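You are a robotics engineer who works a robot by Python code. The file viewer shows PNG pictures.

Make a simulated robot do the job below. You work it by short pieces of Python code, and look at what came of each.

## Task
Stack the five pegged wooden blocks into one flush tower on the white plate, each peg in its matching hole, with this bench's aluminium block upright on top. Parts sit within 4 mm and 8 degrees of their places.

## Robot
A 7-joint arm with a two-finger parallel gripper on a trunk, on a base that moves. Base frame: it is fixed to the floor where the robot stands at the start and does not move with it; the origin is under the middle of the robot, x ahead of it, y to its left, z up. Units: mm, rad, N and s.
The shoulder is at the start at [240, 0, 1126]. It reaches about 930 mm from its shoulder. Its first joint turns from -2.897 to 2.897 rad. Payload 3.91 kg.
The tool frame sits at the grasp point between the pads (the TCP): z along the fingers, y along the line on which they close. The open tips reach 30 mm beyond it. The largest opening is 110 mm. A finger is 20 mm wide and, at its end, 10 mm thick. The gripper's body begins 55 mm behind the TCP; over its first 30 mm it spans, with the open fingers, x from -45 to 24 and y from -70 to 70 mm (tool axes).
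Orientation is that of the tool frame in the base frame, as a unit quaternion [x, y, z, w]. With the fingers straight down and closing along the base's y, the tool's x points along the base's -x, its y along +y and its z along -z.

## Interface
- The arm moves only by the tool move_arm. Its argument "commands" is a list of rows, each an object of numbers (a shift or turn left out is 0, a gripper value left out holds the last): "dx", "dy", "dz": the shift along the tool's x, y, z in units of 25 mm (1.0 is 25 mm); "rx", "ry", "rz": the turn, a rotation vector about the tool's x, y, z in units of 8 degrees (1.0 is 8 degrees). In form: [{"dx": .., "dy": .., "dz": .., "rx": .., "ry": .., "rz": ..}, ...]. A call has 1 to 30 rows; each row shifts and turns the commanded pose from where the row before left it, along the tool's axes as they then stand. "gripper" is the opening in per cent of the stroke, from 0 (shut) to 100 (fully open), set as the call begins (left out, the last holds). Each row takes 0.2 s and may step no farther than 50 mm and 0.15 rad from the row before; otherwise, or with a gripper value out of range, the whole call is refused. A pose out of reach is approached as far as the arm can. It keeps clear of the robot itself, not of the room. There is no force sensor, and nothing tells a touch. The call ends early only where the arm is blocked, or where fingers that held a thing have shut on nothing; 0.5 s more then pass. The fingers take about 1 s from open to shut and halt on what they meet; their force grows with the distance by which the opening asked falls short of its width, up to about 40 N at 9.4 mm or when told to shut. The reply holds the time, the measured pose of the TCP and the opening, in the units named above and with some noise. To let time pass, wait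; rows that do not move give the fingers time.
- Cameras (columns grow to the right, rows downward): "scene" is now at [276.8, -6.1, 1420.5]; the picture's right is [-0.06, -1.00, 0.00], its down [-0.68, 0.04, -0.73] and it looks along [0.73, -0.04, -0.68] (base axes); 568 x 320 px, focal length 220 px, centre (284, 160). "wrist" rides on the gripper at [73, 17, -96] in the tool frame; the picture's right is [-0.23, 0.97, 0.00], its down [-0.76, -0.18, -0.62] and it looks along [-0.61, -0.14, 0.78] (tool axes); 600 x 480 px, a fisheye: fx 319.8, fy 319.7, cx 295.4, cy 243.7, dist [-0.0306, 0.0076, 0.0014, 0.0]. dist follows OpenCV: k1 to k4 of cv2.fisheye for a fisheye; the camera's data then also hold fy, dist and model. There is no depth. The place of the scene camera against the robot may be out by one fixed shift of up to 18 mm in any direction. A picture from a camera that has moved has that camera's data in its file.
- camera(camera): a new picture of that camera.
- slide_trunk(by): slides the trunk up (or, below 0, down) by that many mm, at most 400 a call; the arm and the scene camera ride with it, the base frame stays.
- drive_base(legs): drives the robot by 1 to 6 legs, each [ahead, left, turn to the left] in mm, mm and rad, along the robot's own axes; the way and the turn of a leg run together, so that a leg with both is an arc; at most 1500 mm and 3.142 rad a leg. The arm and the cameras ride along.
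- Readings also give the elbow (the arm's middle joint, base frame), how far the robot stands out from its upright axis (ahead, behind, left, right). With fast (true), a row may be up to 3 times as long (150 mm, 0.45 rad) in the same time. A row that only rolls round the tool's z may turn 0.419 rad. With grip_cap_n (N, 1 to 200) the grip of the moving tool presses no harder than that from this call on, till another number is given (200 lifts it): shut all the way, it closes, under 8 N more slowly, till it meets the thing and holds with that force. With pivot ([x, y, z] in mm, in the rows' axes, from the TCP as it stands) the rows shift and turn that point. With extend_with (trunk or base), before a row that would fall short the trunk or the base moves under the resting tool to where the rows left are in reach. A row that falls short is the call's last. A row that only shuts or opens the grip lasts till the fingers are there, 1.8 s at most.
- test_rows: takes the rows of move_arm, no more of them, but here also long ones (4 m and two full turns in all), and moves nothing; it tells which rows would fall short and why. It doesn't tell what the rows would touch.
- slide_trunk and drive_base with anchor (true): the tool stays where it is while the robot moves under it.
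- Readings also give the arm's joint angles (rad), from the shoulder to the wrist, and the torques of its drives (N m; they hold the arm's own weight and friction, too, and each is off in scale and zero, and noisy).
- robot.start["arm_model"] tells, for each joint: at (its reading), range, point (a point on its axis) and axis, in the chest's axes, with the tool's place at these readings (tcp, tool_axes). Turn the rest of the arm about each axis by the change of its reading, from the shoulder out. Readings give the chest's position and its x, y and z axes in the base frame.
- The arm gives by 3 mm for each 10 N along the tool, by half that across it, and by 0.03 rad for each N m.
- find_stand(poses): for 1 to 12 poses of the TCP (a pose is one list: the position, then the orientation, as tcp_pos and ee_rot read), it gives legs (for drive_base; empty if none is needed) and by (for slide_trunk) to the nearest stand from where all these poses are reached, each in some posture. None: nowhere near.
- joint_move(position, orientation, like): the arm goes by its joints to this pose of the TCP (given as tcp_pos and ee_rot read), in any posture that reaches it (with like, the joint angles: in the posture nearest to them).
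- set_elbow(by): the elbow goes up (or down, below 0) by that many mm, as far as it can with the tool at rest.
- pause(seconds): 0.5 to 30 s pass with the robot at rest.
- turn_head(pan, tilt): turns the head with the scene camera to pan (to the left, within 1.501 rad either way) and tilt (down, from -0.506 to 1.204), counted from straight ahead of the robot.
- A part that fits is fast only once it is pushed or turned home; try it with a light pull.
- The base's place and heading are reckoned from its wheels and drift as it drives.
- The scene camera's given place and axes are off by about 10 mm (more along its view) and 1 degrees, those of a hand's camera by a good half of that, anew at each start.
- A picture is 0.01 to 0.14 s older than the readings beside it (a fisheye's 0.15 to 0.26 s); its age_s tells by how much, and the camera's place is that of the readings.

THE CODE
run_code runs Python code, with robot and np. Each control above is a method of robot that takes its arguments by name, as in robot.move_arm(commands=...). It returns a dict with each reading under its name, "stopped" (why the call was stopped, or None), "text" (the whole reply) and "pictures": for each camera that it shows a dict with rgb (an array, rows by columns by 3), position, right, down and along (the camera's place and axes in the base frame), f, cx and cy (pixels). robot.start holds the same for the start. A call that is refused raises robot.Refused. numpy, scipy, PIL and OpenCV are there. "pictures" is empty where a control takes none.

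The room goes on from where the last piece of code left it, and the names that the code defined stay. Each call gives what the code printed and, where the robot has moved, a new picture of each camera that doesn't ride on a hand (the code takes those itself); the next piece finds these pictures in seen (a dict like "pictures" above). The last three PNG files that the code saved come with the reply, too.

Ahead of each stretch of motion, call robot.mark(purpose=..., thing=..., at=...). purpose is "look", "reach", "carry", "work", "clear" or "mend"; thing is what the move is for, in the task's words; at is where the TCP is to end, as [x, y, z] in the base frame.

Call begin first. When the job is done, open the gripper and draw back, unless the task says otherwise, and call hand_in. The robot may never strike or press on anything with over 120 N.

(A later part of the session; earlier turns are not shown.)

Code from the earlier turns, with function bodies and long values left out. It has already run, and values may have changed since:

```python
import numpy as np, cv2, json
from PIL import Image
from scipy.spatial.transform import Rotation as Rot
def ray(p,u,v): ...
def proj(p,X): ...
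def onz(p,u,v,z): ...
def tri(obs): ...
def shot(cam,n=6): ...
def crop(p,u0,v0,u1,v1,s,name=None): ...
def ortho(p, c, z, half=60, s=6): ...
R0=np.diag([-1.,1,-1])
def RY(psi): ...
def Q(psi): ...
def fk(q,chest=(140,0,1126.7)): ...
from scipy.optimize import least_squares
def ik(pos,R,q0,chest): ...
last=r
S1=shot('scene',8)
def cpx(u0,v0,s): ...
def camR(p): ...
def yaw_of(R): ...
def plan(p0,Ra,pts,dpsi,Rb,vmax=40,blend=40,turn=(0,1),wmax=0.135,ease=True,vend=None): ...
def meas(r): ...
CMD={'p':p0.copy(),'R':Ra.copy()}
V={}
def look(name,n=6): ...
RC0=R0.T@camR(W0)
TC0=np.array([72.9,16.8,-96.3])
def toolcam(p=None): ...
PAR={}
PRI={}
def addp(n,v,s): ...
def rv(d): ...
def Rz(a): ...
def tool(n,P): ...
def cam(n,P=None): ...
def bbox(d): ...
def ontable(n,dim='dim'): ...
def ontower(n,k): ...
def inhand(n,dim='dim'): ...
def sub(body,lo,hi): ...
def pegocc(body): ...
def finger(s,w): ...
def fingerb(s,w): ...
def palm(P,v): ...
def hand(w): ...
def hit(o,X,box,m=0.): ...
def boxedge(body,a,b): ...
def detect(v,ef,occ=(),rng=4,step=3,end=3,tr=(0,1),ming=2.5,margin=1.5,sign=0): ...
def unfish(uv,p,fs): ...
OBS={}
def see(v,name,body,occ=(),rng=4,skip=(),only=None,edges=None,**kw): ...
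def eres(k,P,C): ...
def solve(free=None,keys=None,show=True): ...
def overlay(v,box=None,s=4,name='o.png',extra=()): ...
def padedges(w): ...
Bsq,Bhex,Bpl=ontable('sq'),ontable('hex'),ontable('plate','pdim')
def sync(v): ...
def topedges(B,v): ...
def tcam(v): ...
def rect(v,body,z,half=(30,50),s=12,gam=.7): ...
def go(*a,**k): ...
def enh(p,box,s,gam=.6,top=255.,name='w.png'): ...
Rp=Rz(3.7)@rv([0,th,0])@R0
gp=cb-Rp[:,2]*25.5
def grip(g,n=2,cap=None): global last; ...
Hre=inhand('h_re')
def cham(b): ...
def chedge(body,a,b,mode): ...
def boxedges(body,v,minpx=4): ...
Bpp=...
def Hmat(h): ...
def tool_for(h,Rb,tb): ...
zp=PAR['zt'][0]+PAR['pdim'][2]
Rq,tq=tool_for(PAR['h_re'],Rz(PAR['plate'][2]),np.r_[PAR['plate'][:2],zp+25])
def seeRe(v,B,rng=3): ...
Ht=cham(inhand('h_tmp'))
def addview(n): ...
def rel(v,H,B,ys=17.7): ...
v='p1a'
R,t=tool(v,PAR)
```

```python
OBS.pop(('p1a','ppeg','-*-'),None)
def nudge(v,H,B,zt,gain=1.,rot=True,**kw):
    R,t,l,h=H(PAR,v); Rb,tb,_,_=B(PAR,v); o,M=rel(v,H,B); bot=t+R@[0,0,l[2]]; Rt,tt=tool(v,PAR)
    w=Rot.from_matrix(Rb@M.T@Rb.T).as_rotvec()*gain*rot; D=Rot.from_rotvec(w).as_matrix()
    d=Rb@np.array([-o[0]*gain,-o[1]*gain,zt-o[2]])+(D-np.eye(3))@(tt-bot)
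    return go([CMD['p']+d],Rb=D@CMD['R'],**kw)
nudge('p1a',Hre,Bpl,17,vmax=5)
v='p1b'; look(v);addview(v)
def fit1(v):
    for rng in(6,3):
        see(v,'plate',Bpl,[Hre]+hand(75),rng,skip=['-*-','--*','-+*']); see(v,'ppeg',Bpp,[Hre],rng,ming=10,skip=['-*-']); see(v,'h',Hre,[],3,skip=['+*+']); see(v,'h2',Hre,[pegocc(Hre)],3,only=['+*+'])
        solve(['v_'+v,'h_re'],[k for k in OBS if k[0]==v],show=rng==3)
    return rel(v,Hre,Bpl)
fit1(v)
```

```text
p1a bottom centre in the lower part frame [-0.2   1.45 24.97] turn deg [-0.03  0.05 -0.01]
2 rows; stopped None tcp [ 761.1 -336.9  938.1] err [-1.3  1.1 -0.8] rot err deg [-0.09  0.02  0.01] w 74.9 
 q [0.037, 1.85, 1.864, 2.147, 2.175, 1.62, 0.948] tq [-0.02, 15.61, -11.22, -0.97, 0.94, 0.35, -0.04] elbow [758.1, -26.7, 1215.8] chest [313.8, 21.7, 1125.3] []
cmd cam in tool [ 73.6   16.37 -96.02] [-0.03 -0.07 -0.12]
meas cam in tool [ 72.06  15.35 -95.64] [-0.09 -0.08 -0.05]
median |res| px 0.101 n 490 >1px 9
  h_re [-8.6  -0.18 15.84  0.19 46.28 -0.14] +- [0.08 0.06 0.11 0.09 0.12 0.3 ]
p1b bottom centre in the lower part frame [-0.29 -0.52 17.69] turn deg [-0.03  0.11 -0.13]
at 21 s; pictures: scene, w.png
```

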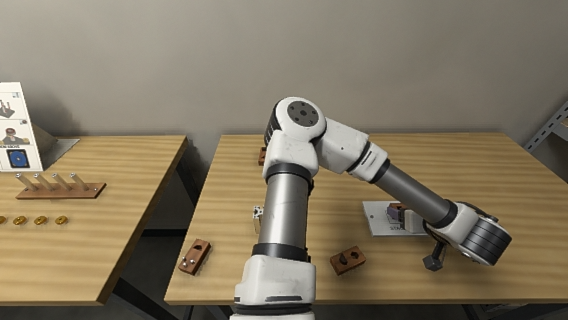

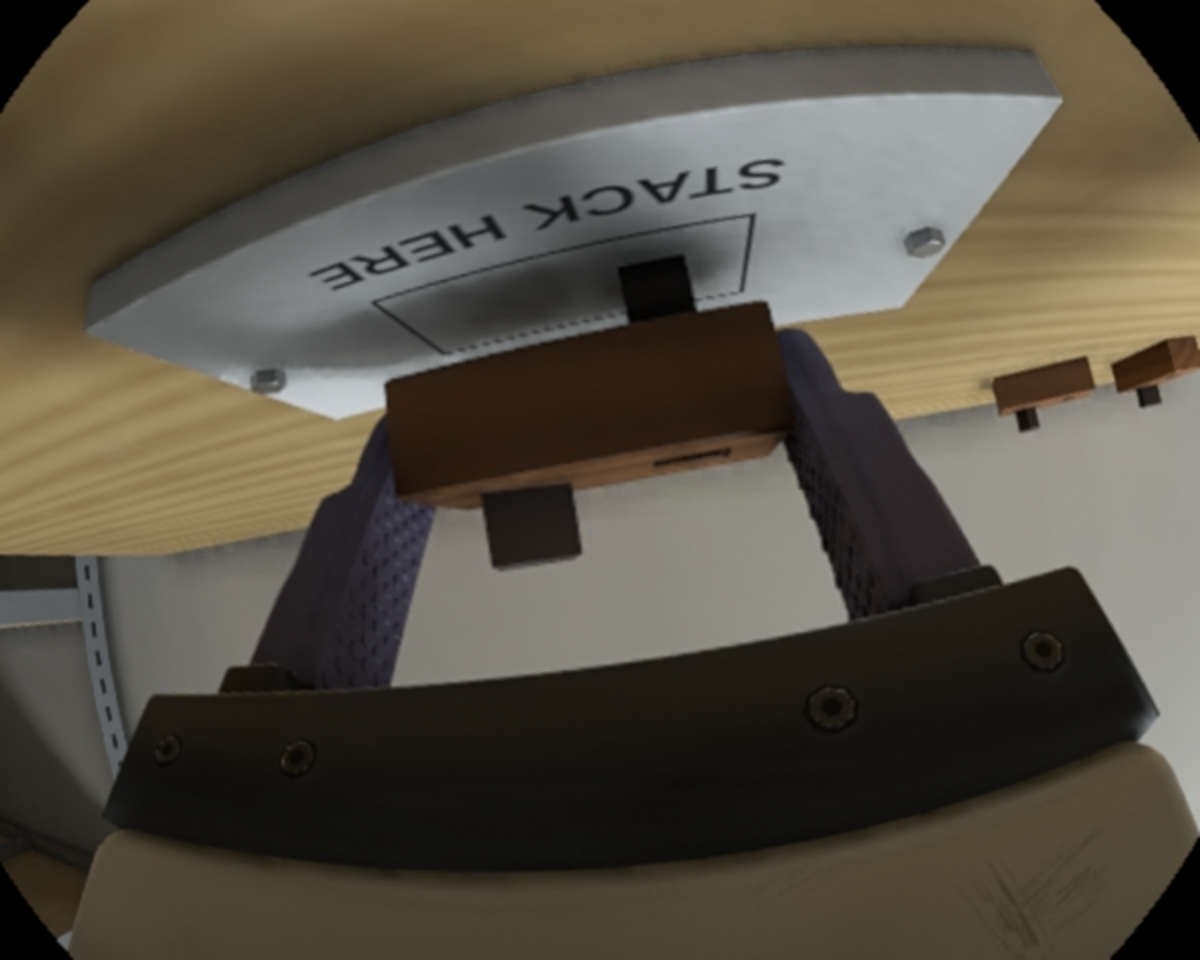

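```python
nudge('p1b',Hre,Bpl,9,gain=.8,vmax=4)
v='p1c'; look(v);addview(v); o,M=fit1(v)
if o[2]<11.5:
    nudge(v,Hre,Bpl,-0.8,gain=0,vmax=5)
    v='p1d'; look(v);addview(v); o,M=fit1(v)
```

```text
p1b bottom centre in the lower part frame [-0.29 -0.52 17.69] turn deg [-0.03  0.11 -0.13]
4 rows; stopped None tcp [ 761.3 -335.6  929.4] err [-1.3  2.  -0.8] rot err deg [-0.15  0.22  0.01] w 74.9 
 q [0.04, 1.84, 1.883, 2.145, 2.19, 1.614, 0.937] tq [0.4, 15.83, -11.25, -1.2, 0.71, 0.53, 0.07] elbow [763.2, -28.4, 1211.8] chest [313.8, 21.7, 1125.3] []
cmd cam in tool [ 72.84  17.31 -94.94] [ 0.12  0.06 -0.08]
meas cam in tool [ 71.58  15.34 -94.27] [ 0.01 -0.15  0.05]
median |res| px 0.118 n 446 >1px 15
  h_re [-8.57 -0.17 15.79  0.22 46.22 -0.13] +- [0.08 0.05 0.11 0.09 0.12 0.28]
p1c bottom centre in the lower part frame [0.2  0.46 9.14] turn deg [-0.12  0.06 -0.16]
p1c bottom centre in the lower part frame [0.2  0.46 9.14] turn deg [-0.12  0.06 -0.16]
2 rows; stopped None tcp [ 763.5 -336.6  920.6] err [0.9 1.  0.3] rot err deg [-0.01  0.06 -0.05] w 74.9 
 q [0.049, 1.827, 1.902, 2.14, 2.208, 1.611, 0.929] tq [0.4, 14.92, -9.99, -1.04, 0.62, 0.25, 0.02] elbow [761.9, -29.3, 1205.7] chest [313.7, 21.8, 1125.3] []
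cmd cam in tool [ 71.48  17.27 -97.06] [-0.05  0.01 -0.05]
meas cam in tool [ 72.42  16.07 -97.4 ] [-0.1  -0.05 -0.08]
median |res| px 0.113 n 476 >1px 27
  h_re [-8.45 -0.13 15.78  0.3  46.55  0.16] +- [0.07 0.06 0.11 0.09 0.12 0.29]
p1d bottom centre in the lower part frame [0.51 0.53 2.01] turn deg [0.01 0.39 0.26]
at 23 s; pictures: scene, w.png
```

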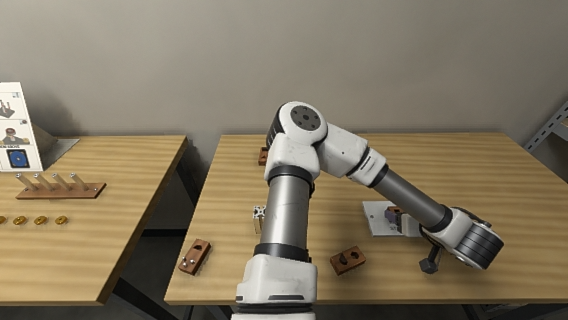

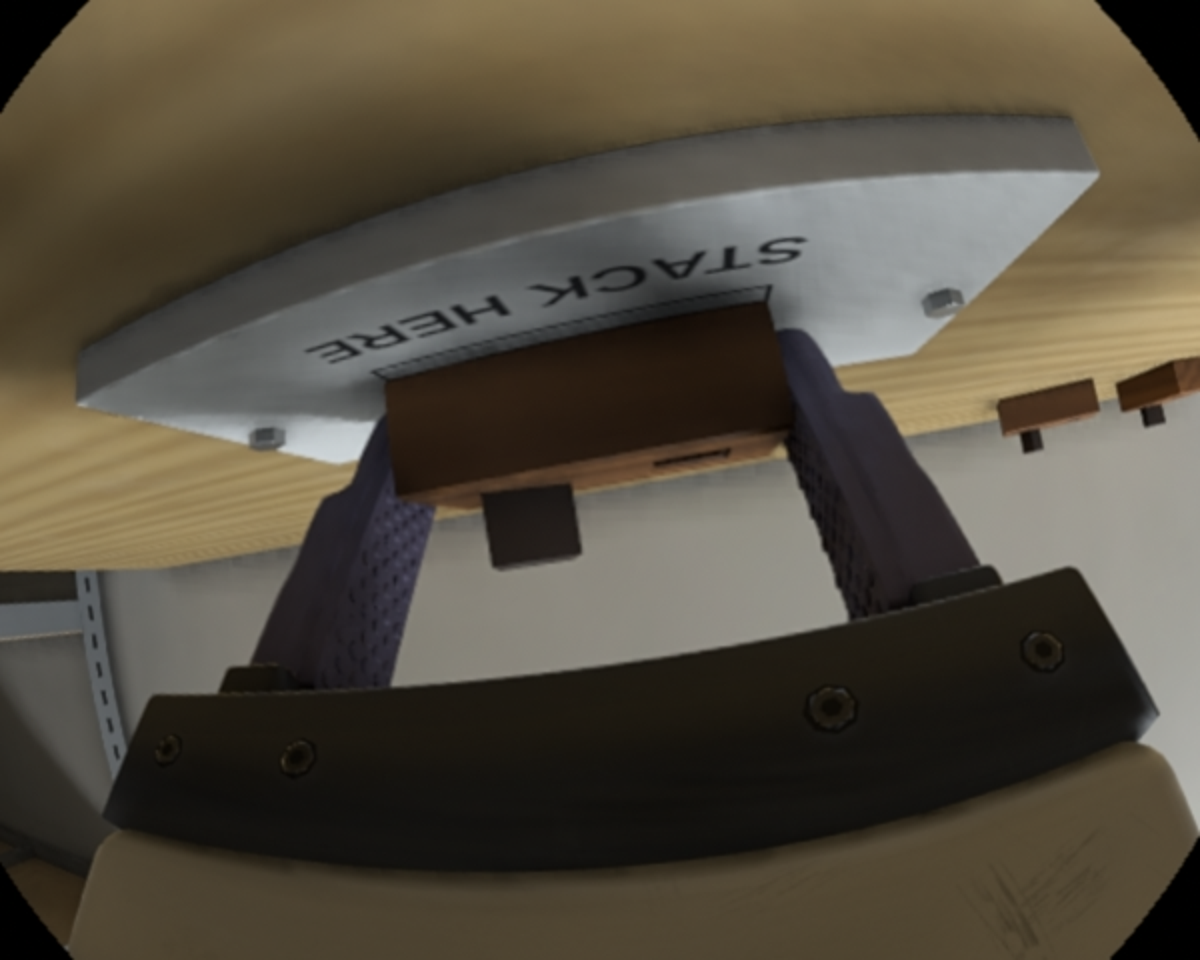

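```python
robot.mark(purpose='work',thing='wooden block with the square hole',at=list((CMD['p']-[0,0,2]).round(1)))
nudge('p1d',Hre,Bpl,-0.6,gain=.8,rot=False,vmax=2)
v='p1e'; look(v);addview(v); o,M=fit1(v); overlay(v,(170,110,420,300),6)
```

```text
p1d bottom centre in the lower part frame [0.51 0.53 2.01] turn deg [0.01 0.39 0.26]
2 rows; stopped None tcp [ 763.4 -336.8  920.6] err [1.3 1.2 2.9] rot err deg [-0.02 -0.19 -0.05] w 74.9 
 q [0.051, 1.826, 1.904, 2.138, 2.21, 1.613, 0.929] tq [0.2, 11.8, -6.26, 0.14, -0.3, -0.48, -0.18] elbow [761.9, -29.3, 1205.7] chest [313.3, 22.2, 1125.5] []
cmd cam in tool [ 69.71  18.22 -97.69] [-0.02 -0.03 -0.08]
meas cam in tool [ 72.32  16.8  -96.77] [-0.06  0.16 -0.11]
median |res| px 0.173 n 471 >1px 24
  h_re [-8.64 -0.2  15.92  0.32 46.57 -0.27] +- [0.08 0.06 0.11 0.09 0.13 0.31]
p1e bottom centre in the lower part frame [0.96 0.44 0.18] turn deg [ 0.13  0.22 -0.2 ]
at 23 s; pictures: scene, w.png, o.png
```

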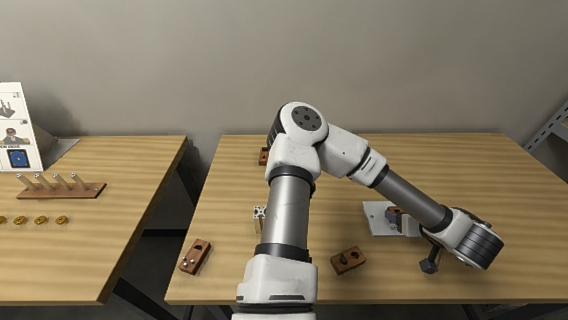

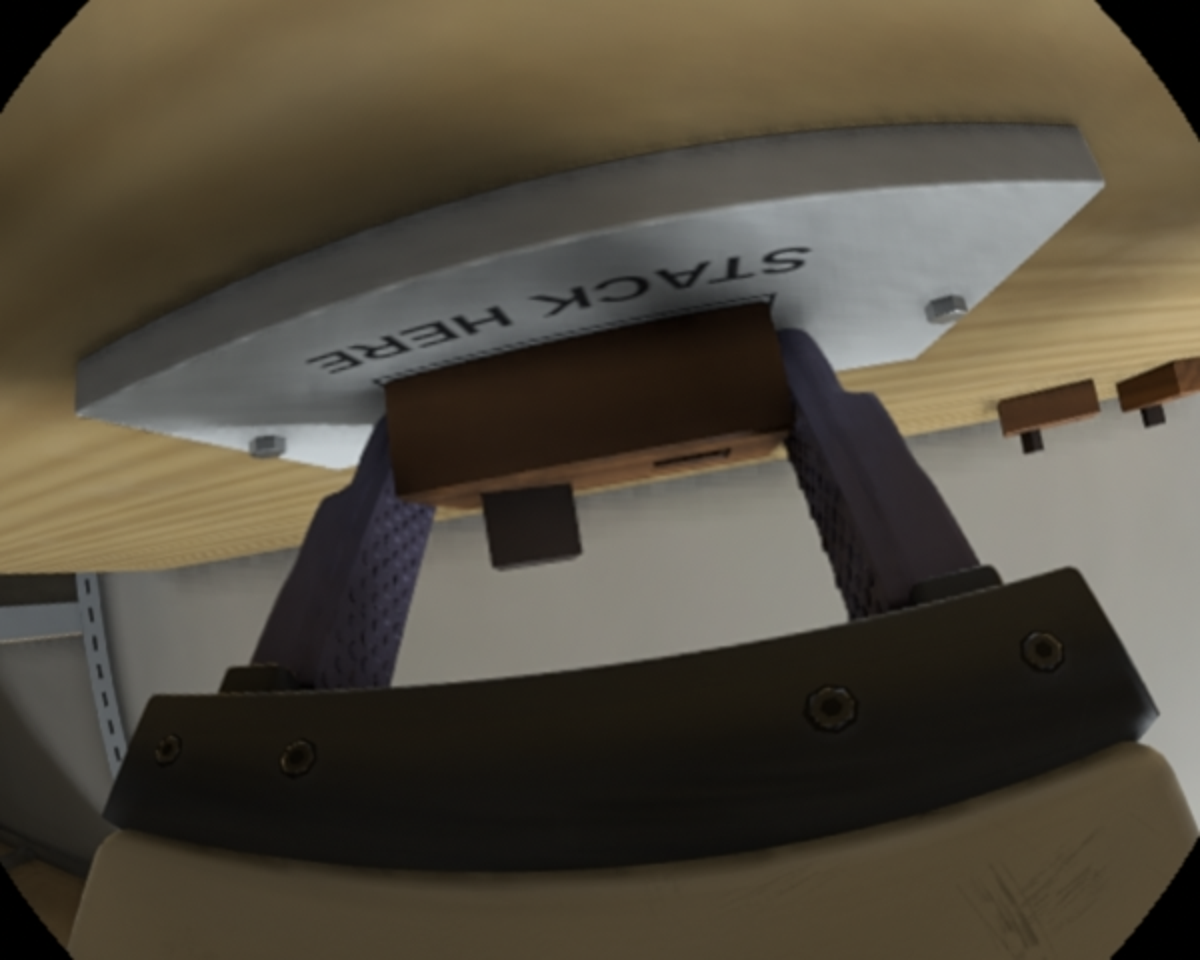

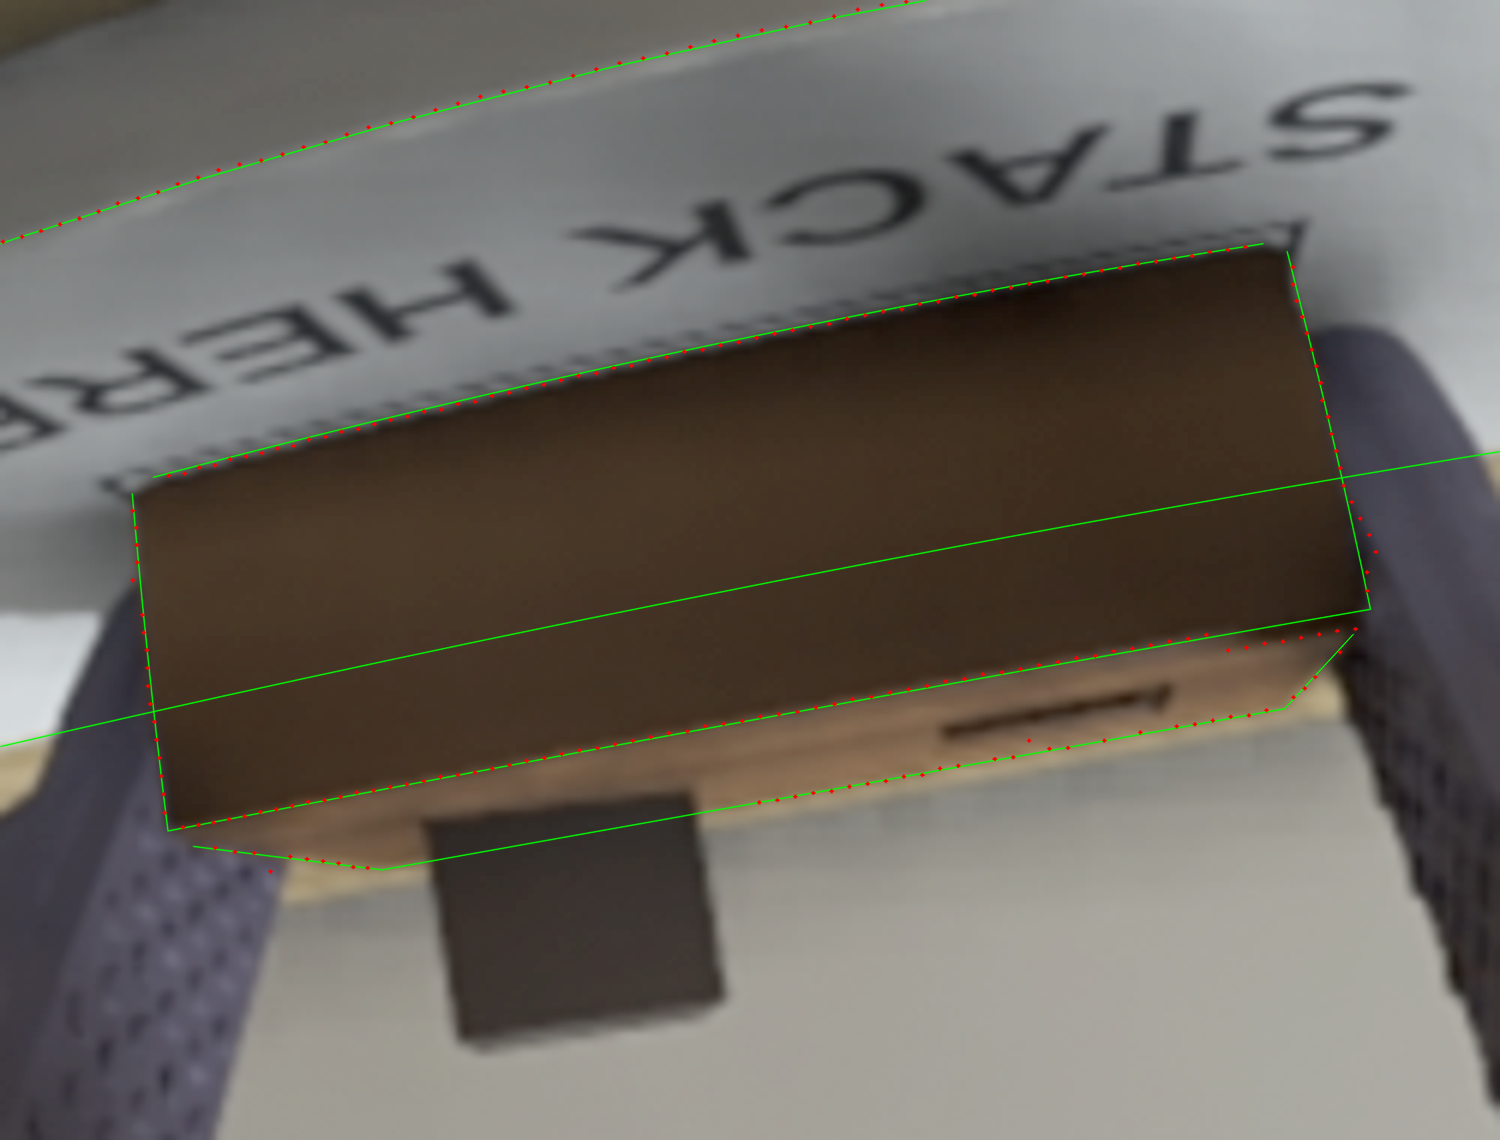

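```python
def corners(B,z=0):
    R,t,l,h=B(PAR,'w1'); return {(i,j):t+R@[(l,h)[i][0],(l,h)[j][1],z] for i in(0,1) for j in(0,1)}
c=cpx(245,135,8); c2=cpx(300,190,10); cs,chx,cp=corners(Bsq,-.6),corners(Bhex,-.6),corners(Bpl)
pairs=[(cs[1,1],c(780,343)),(cs[0,0],c(983,323)),(cs[0,1],c(838,397)),(chx[0,0],c(678,988)),(chx[0,1],c(889,884)),(chx[1,1],c(968,990)),(chx[1,0],c(752,1099)),
 (cp[1,1],c2(622,117)),(cp[1,0],c2(1258,110)),(cp[0,0],c2(1453,447)),(cp[0,1],c2(731,458))]
def scam(x,p=S1):
    q=dict(p); D=rv(x[3:]); q['position']=p['position']+x[:3]
    for k in('right','down','along'): q[k]=D@p[k]
    return q
s=least_squares(lambda x:np.r_[np.concatenate([proj(scam(x),X)-u for X,u in pairs])/.3,x[:3]/15,x[3:]/1],np.zeros(6)); SX=s.x; print(SX.round(2),(s.fun[:22]*.3).round(1)); SC=scam(SX)
ztop=PAR['zt'][0]+24.4; c3=cpx(165,225,10)
for n,pts in {'tri':[c(124,100),c(198,100),c(187,207),c(108,210)],'slot':[c(311,126),c(457,88),c(488,128),c(342,174)],'last':[c3(316,137),c3(443,180),c3(268,478),c3(130,425)]}.items():
    X=np.array([onz(SC,*p,ztop) for p in pts]); print(n,X.mean(0).round(1),[(float(round(np.linalg.norm(X[i]-X[i-1]),1)),float(round(np.degrees(np.arctan2(*(X[i]-X[i-1])[1::-1])),1))) for i in range(4)])
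_plan=plan
def plan(*a,rest=1,**k): return _plan(*a,**k)+[{'dx':0}]*rest
def release(up=1.5,g=90):
    global last
    d=CMD['R'].T@[0,0,up]/25
    last=robot.move_arm(commands=[dict(dx=float(d[0]),dy=float(d[1]),dz=float(d[2])),{'dx':0},{'dx':0}],gripper=g); CMD['p']=CMD['p']+[0,0,up]
    print('release',last['stopped'],last['width'],last['tcp_pos'],last['clock'])
    if last['width']<85: grip(g,1)
robot.mark(purpose='clear',thing='wooden block with the square hole',at=list((CMD['p']+[0,0,60]).round(1)))
release(2)
```

```text
[ -0.88 -17.4   11.46   1.3   -0.82  -0.14] [-0.2 -0.6 -0.1  0.5  0.5  0.2  0.2 -1.   0.1 -0.   0.   0.9 -0.2  0.4 -0.1  0.2 -0.3 -0.2  0.1 -0.2 -0.  -0.2]
tri [1071.4   46.9  903.1] [(78.0, -4.2), (35.6, -95.2), (75.9, 175.6), (35.3, 88.2)]
slot [1078.4  -68.   903.1] [(37.3, 18.8), (74.9, -72.8), (32.8, -160.8), (75.1, 110.6)]
last [706.2 216.3 903.1] [(75.6, -20.9), (38.2, -112.1), (75.5, 159.3), (38.5, 68.0)]
release None 98.7 [761.9, -338.1, 920.0] 24.0
at 24 s; pictures: scene
```

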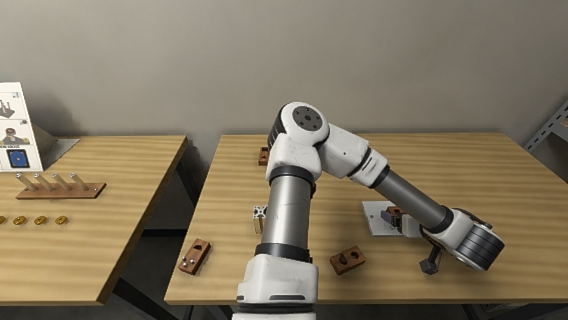

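```python
robot.mark(purpose='reach',thing='wooden block with the triangle hole',at=[1071,47,912])
p=CMD['p']
go([p+[0,0,95],[1060,34,1020],[1071,47,962]],psi=86,turn=(.06,.9),vmax=45)
v='tri_pre'; look(v);addview(v)
addp('tri',[1071,47,86],20); Btri=cham(ontable('tri'))
def fitblock(v,n,B,occ=(),rngs=(14,6,3),free=None):
    for rng in rngs:
        see(v,n,B,[pegocc(B)]+hand(99)+list(occ),rng); solve(free or [n,'v_'+v],[k for k in OBS if k[0]==v],show=[n,'v_'+v] if rng==rngs[-1] else False)
fitblock(v,'tri',Btri); overlay(v,None,6)
```

```text
23 rows; stopped None tcp [1071.1   47.6  962.3] err [0.1 0.6 0.3] rot err deg [-0.08 -0.08  0.03] w 98.8 
 q [-0.569, 1.614, 1.52, 1.051, 1.559, 1.635, 1.155] tq [0.0, 22.66, -10.75, 0.22, 0.14, -0.11, 0.01] elbow [736.2, 183.5, 1145.8] chest [313.7, 21.8, 1126.0] []
cmd cam in tool [ 71.55  18.35 -96.  ] [ 0.03  0.03 -0.06]
meas cam in tool [ 72.28  18.31 -95.63] [-0.06 -0.04 -0.04]
median |res| px 0.184 n 166 >1px 35
  tri [1062.69   49.13   84.5 ] +- [1.01 1.01 0.19]
  v_tri_pre [ 0.02 -0.01  0.2   0.06  0.    0.  ] +- [1.   1.   0.16 0.11 0.12 0.12]
at 29 s; pictures: scene, w.png, o.png
```

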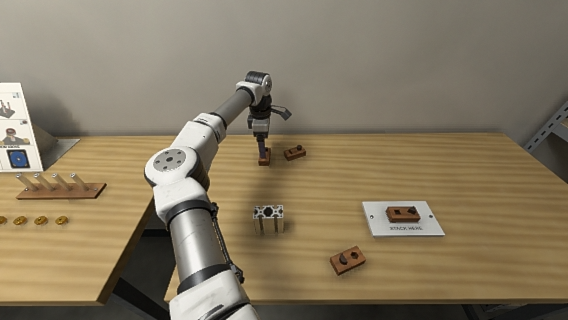

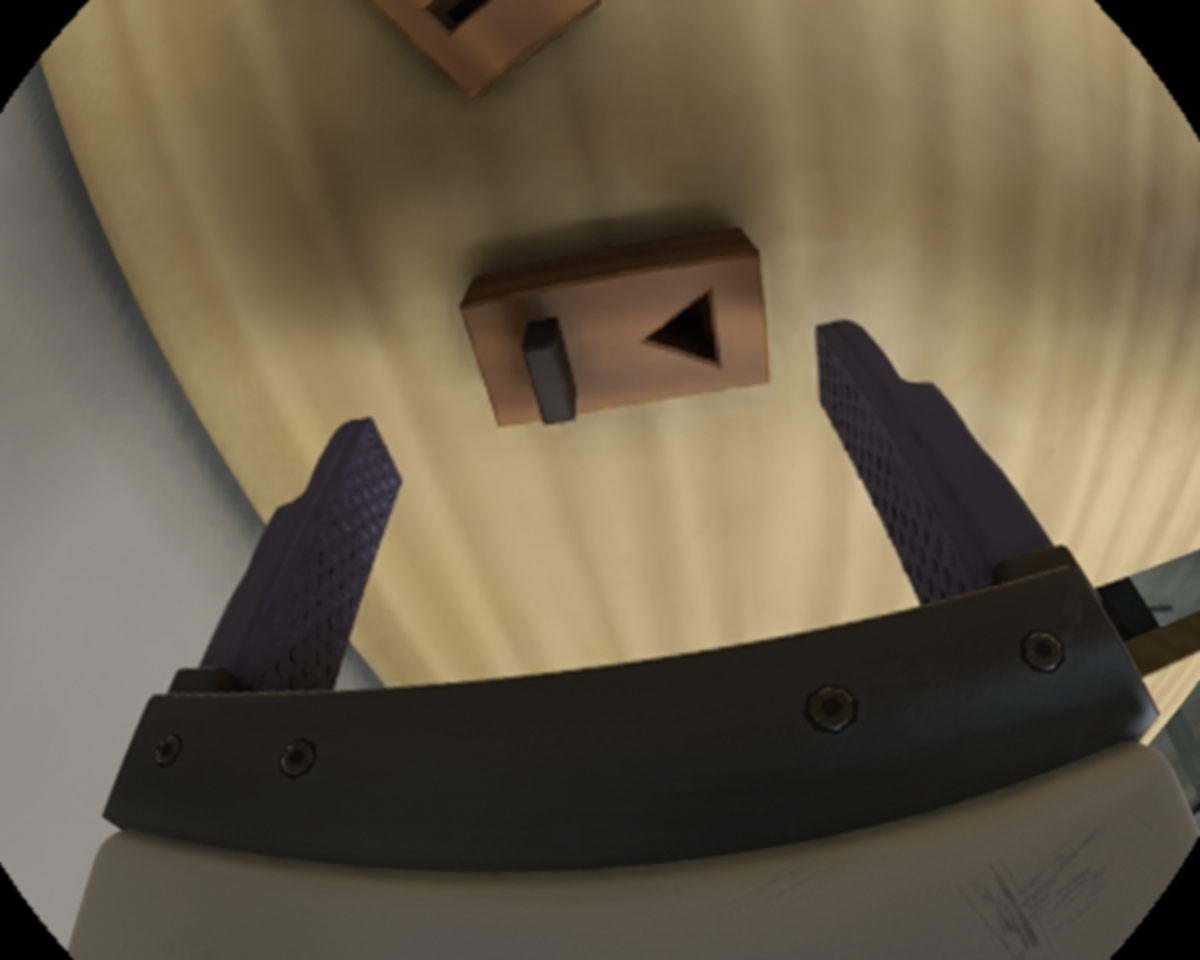

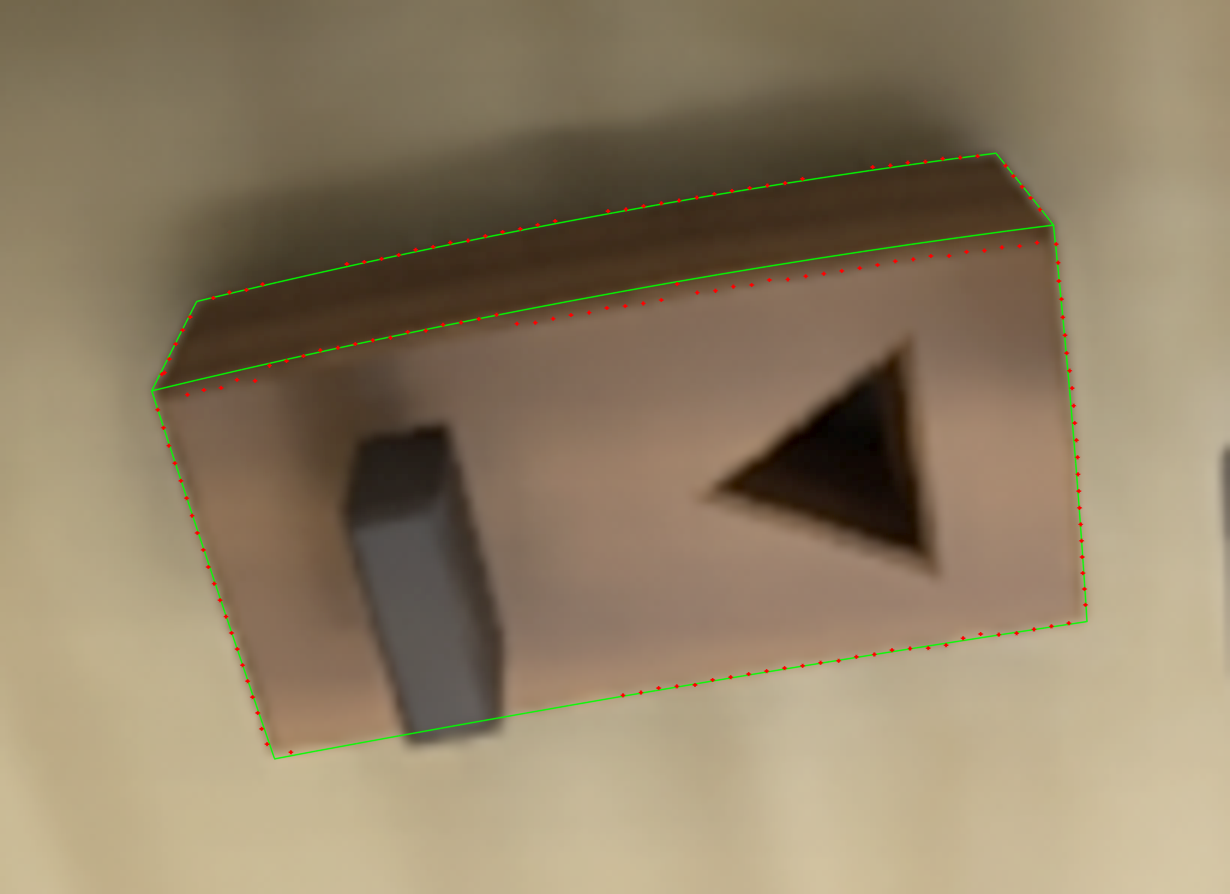

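```python
def seeblock(v,n,B,occ=(),rng=3,split=True,skip=(),**kw):
    E=boxedges(B,v); R,t,l,h=B(PAR,v); o=R.T@(cam(v)['position']-t); cre=[]
    for e in E:
        if e[2]=='+' and e not in skip:
            i=0 if e[1]=='*' else 1
            if (o[i]>h[i] if e[i]=='+' else o[i]<l[i]) and o[2]>0: cre.append(e)
    see(v,n,B,occ,rng,edges=E,skip=list(skip)+(cre if split else []),**kw)
    if not split: return
    for e in cre:
        a=[int(c=='+') for c in e]; b=[int(c!='-') for c in e]; es,et=chedge(B,a,b,'s'),chedge(B,a,b,'t')
        uv=detect(v,lambda P,v_,C=None:tuple((np.array(es(P,v_))+np.array(et(P,v_)))/2),occ,3.5,**kw)
        if len(uv)<2: continue
        mk=lambda ef,uv:dict(ef=ef,uv=uv,d0=unfish(uv,V[v],1.),d1=(unfish(uv,V[v],1.001)-unfish(uv,V[v],1.))*1000); r=[]
        for ef in(es,et): OBS[(v,n,'tmp')]=mk(ef,uv); r.append(abs(eres((v,n,'tmp'),PAR,{})))
        del OBS[(v,n,'tmp')]
        for tag,ef,m in(('s',es,r[0]<=r[1]),('t',et,r[0]>r[1])):
            if m.sum()>=3: OBS[(v,n,e+tag)]=mk(ef,uv[m])
def fitblock(v,n,B,occ=(),rngs=(14,6,3,3),free=None,w=99):
    for i,rng in enumerate(rngs):
        seeblock(v,n,B,[pegocc(B)]+(hand(w) if w else [])+list(occ),rng,skip=['-*+','+*+'][:0] if rng==3 else [e for e in boxedges(B,v) if e in('-*+','+*+') and e[0]+'*-' in boxedges(B,v,0)])
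        solve(free or [n,'v_'+v],[k for k in OBS if k[0]==v],show=[n,'v_'+v] if i==len(rngs)-1 else False)
fitblock('tri_pre','tri',Btri,rngs=(4,3,3))
def pick(n,thing,psi,z=911.8):
    g=np.r_[PAR[n][:2],z]; robot.mark(purpose='reach',thing=thing,at=list(g.round(1)))
    go([g+[0,0,25],g],psi=psi,vmax=20,turn=(0,.5),rest=0); grip(0,2)
    v=n+'_grip'; look(v);addview(v)
    addp('h_'+n,[0,0,z-903.7,0,0,round((PAR[n][2]-psi)/180)*180],[3,.5,3,.3,.3,2]); H=cham(inhand('h_'+n))
    fitblock(v,'h_'+n,H,rngs=(8,4,3,3),free=['h_'+n],w=0); overlay(v,None,5); return H
Htri=pick('tri','wooden block with the triangle hole',PAR['tri'][2])
Image.fromarray(rect('tri_grip',Htri,0,(25,50),gam=.6)).save('r.png')
```

```text
median |res| px 0.121 n 166 >1px 1
  tri [1062.68   48.97   84.56] +- [1.01 1.01 0.17]
  v_tri_pre [ 0.02 -0.    0.19 -0.02  0.01  0.  ] +- [1.   1.   0.16 0.1  0.12 0.12]
4 rows; stopped None tcp [1062.6   50.1  911. ] err [-0.1  1.1 -0.8] rot err deg [0.   0.   0.17] w 98.8 
 q [-0.602, 1.548, 1.564, 1.108, 1.595, 1.566, 1.154] tq [0.18, 23.11, -11.65, 0.12, 0.12, -0.12, 0.03] elbow [732.0, 195.2, 1118.0] chest [313.8, 21.7, 1126.0] []
grip None 75.0 [1062.6, 49.7, 911.4] [0.44, 22.92, -11.64, 0.2, -0.02, -0.01, 0.04] 31.3
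cmd cam in tool [ 71.62  18.28 -95.2 ] [ 0.08 -0.05 -0.18]
meas cam in tool [ 72.29  18.34 -95.6 ] [ 0.08 -0.05 -0.01]
median |res| px 0.166 n 169 >1px 18
  h_tri [ 0.6  -0.13  7.61  0.06  0.24 -0.44] +- [0.06 0.07 0.1  0.22 0.13 0.14]
at 31 s; pictures: scene, w.png, o.png, r.png
```

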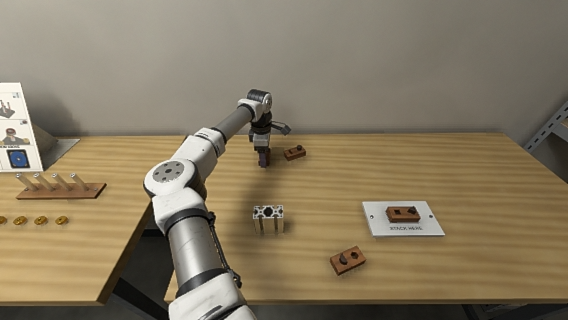

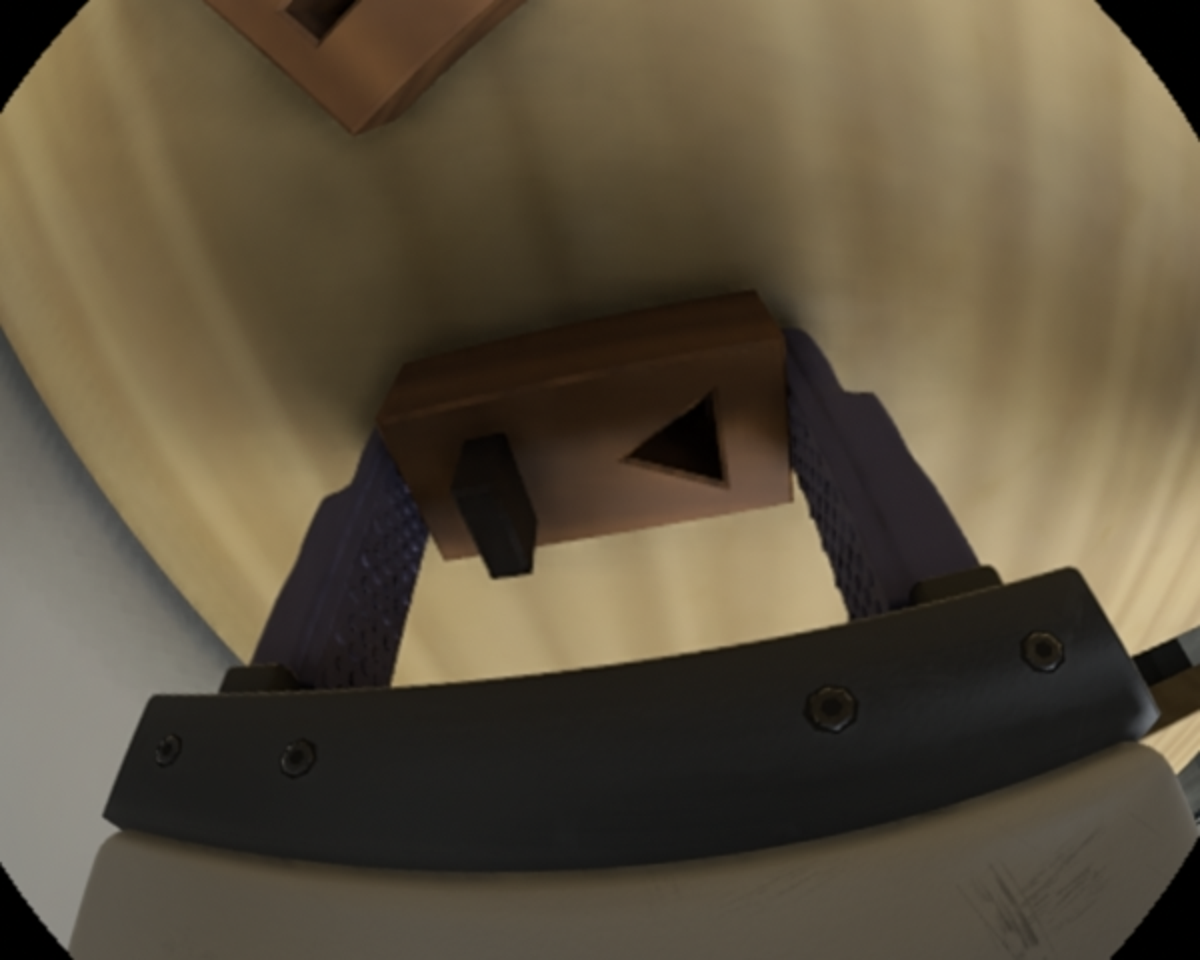

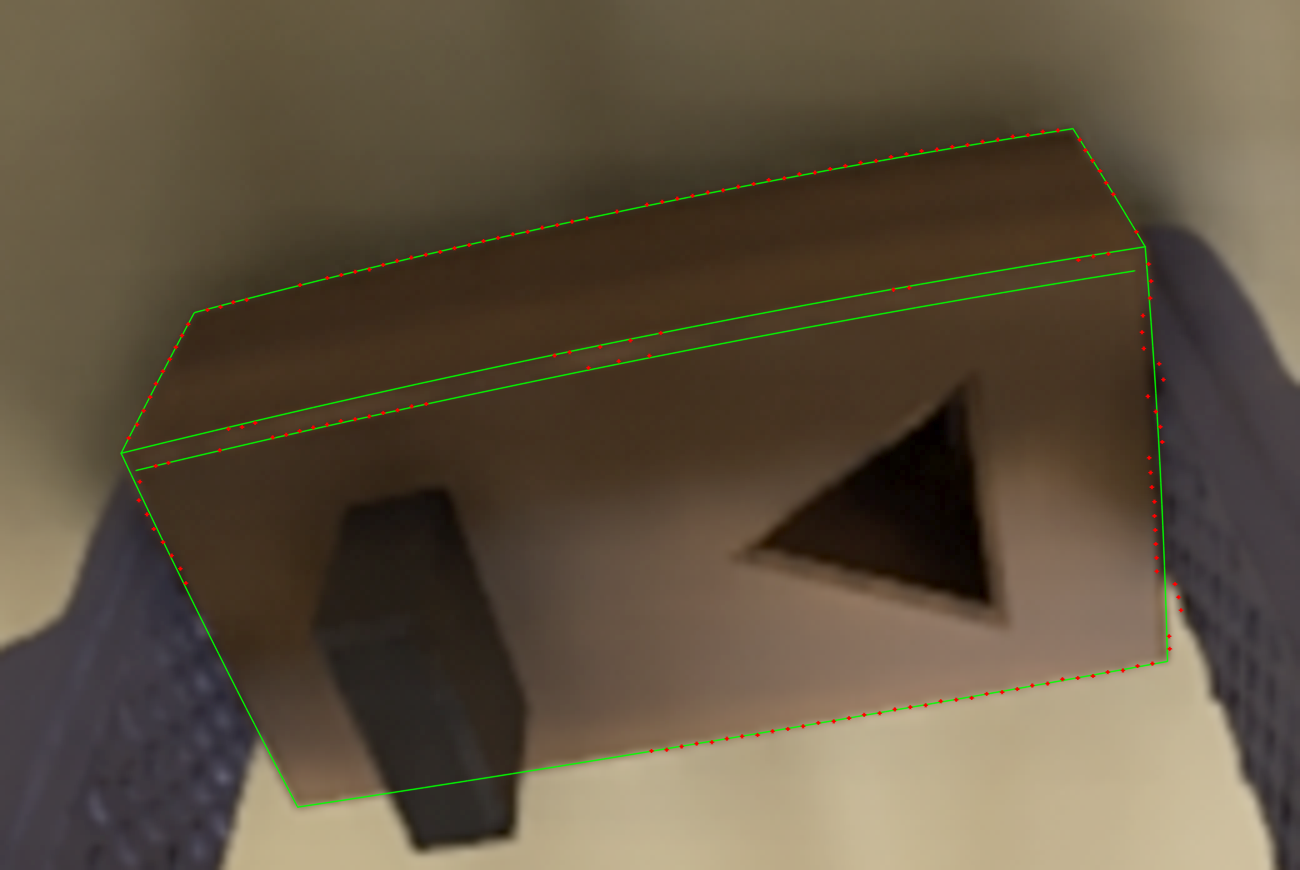

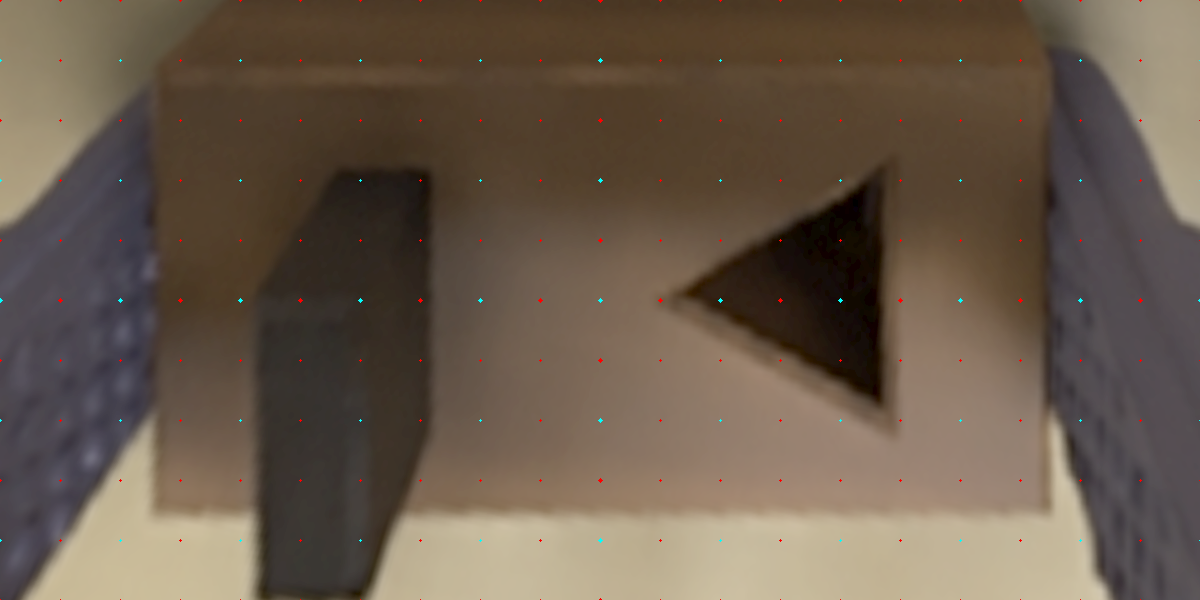

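```python
def tower(n,k,yaw,xy=None):
    addp(n,np.r_[PAR['plate'][:2] if xy is None else xy,yaw],[2,2,2]); return cham(ontower(n,k))
T1=tower('t1',1,PAR['plate'][2],PAR['plate'][:2]+[.7,.4])
def carry(n,thing,below,yaw,dpsi=None,hi=22,via=None,**kw):
    Rb,tb,_,_=below(PAR,'w1'); R,t=tool_for(PAR['h_'+n],Rz(yaw),tb+[0,0,25]); p=CMD['p']
    robot.mark(purpose='carry',thing=thing,at=list(t.round(1))); zh=t[2]+26+hi
    u=(t-p)[:2]; u/=np.linalg.norm(u)
    return go([np.r_[p[:2],min(zh,1005)]]+(via or [])+[np.r_[t[:2]-4*u,zh+8],t+[0,0,26]],Rb=R,dpsi=dpsi,**{**dict(turn=(.06,.9),vmax=38),**kw})
carry('tri','wooden block with the triangle hole',T1,PAR['plate'][2]+180)
def fitplace(v,hn,H,tn,T,lower=(),rngs=(6,3,3),show=True):
    PRI[hn]=(PAR[hn].copy(),np.array([1,.5,1,.3,.3,1]))
    for i,rng in enumerate(rngs):
        seeblock(v,'h',H,[pegocc(H)],3,skip=['*-+','*++']); occ=[H,pegocc(H)]+hand(75)
        seeblock(v,'T',T,occ+[pegocc(T)],min(rng,4),skip=['-*-','+*-'] if lower else [])
        see(v,'plate',Bpl,occ+[T]+list(lower),rng,edges=topedges(Bpl,v))
        solve([hn,tn,'v_'+v],[k for k in OBS if k[0]==v],show=[hn,tn,'v_'+v] if show and i==len(rngs)-1 else False)
    rel(v,H,Bpl); return rel(v,H,T)
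v='p2a'; look(v);addview(v); fitplace(v,'h_tri',Htri,'t1',T1); overlay(v,(150,90,450,310),5)
```

```text
19 rows; stopped None tcp [ 778.7 -335.7  972.5] err [-0.3  1.9 -1.6] rot err deg [-0.07 -0.12 -0.18] w 74.9 
 q [-0.113, 1.712, 1.557, 1.758, 1.428, 1.555, -1.593] tq [-0.08, 17.65, -13.42, -1.14, 0.06, -0.07, 0.07] elbow [772.0, 26.2, 1177.3] chest [313.7, 21.7, 1125.8] []
cmd cam in tool [ 71.58  15.42 -94.32] [-0.15  0.11  0.17]
meas cam in tool [ 72.24  17.12 -95.74] [-0.09 -0.01 -0.02]
median |res| px 0.11 n 457 >1px 2
  h_tri [ 0.74 -0.1   7.56  0.14  0.1  -0.17] +- [0.07 0.08 0.12 0.22 0.13 0.14]
  t1 [ 778.87 -337.77   -3.55] +- [0.09 0.16 0.15]
  v_p2a [ 0.47 -0.59  0.99 -0.03 -0.09 -0.03] +- [0.16 0.27 0.12 0.11 0.1  0.06]
p2a bottom centre in the lower part frame [ 0.27  1.06 49.89] turn deg [-0.25 -0.06  0.08]
p2a bottom centre in the lower part frame [ 0.28  0.98 24.95] turn deg [-0.25 -0.06  0.27]
at 35 s; pictures: scene, w.png, o.png
```

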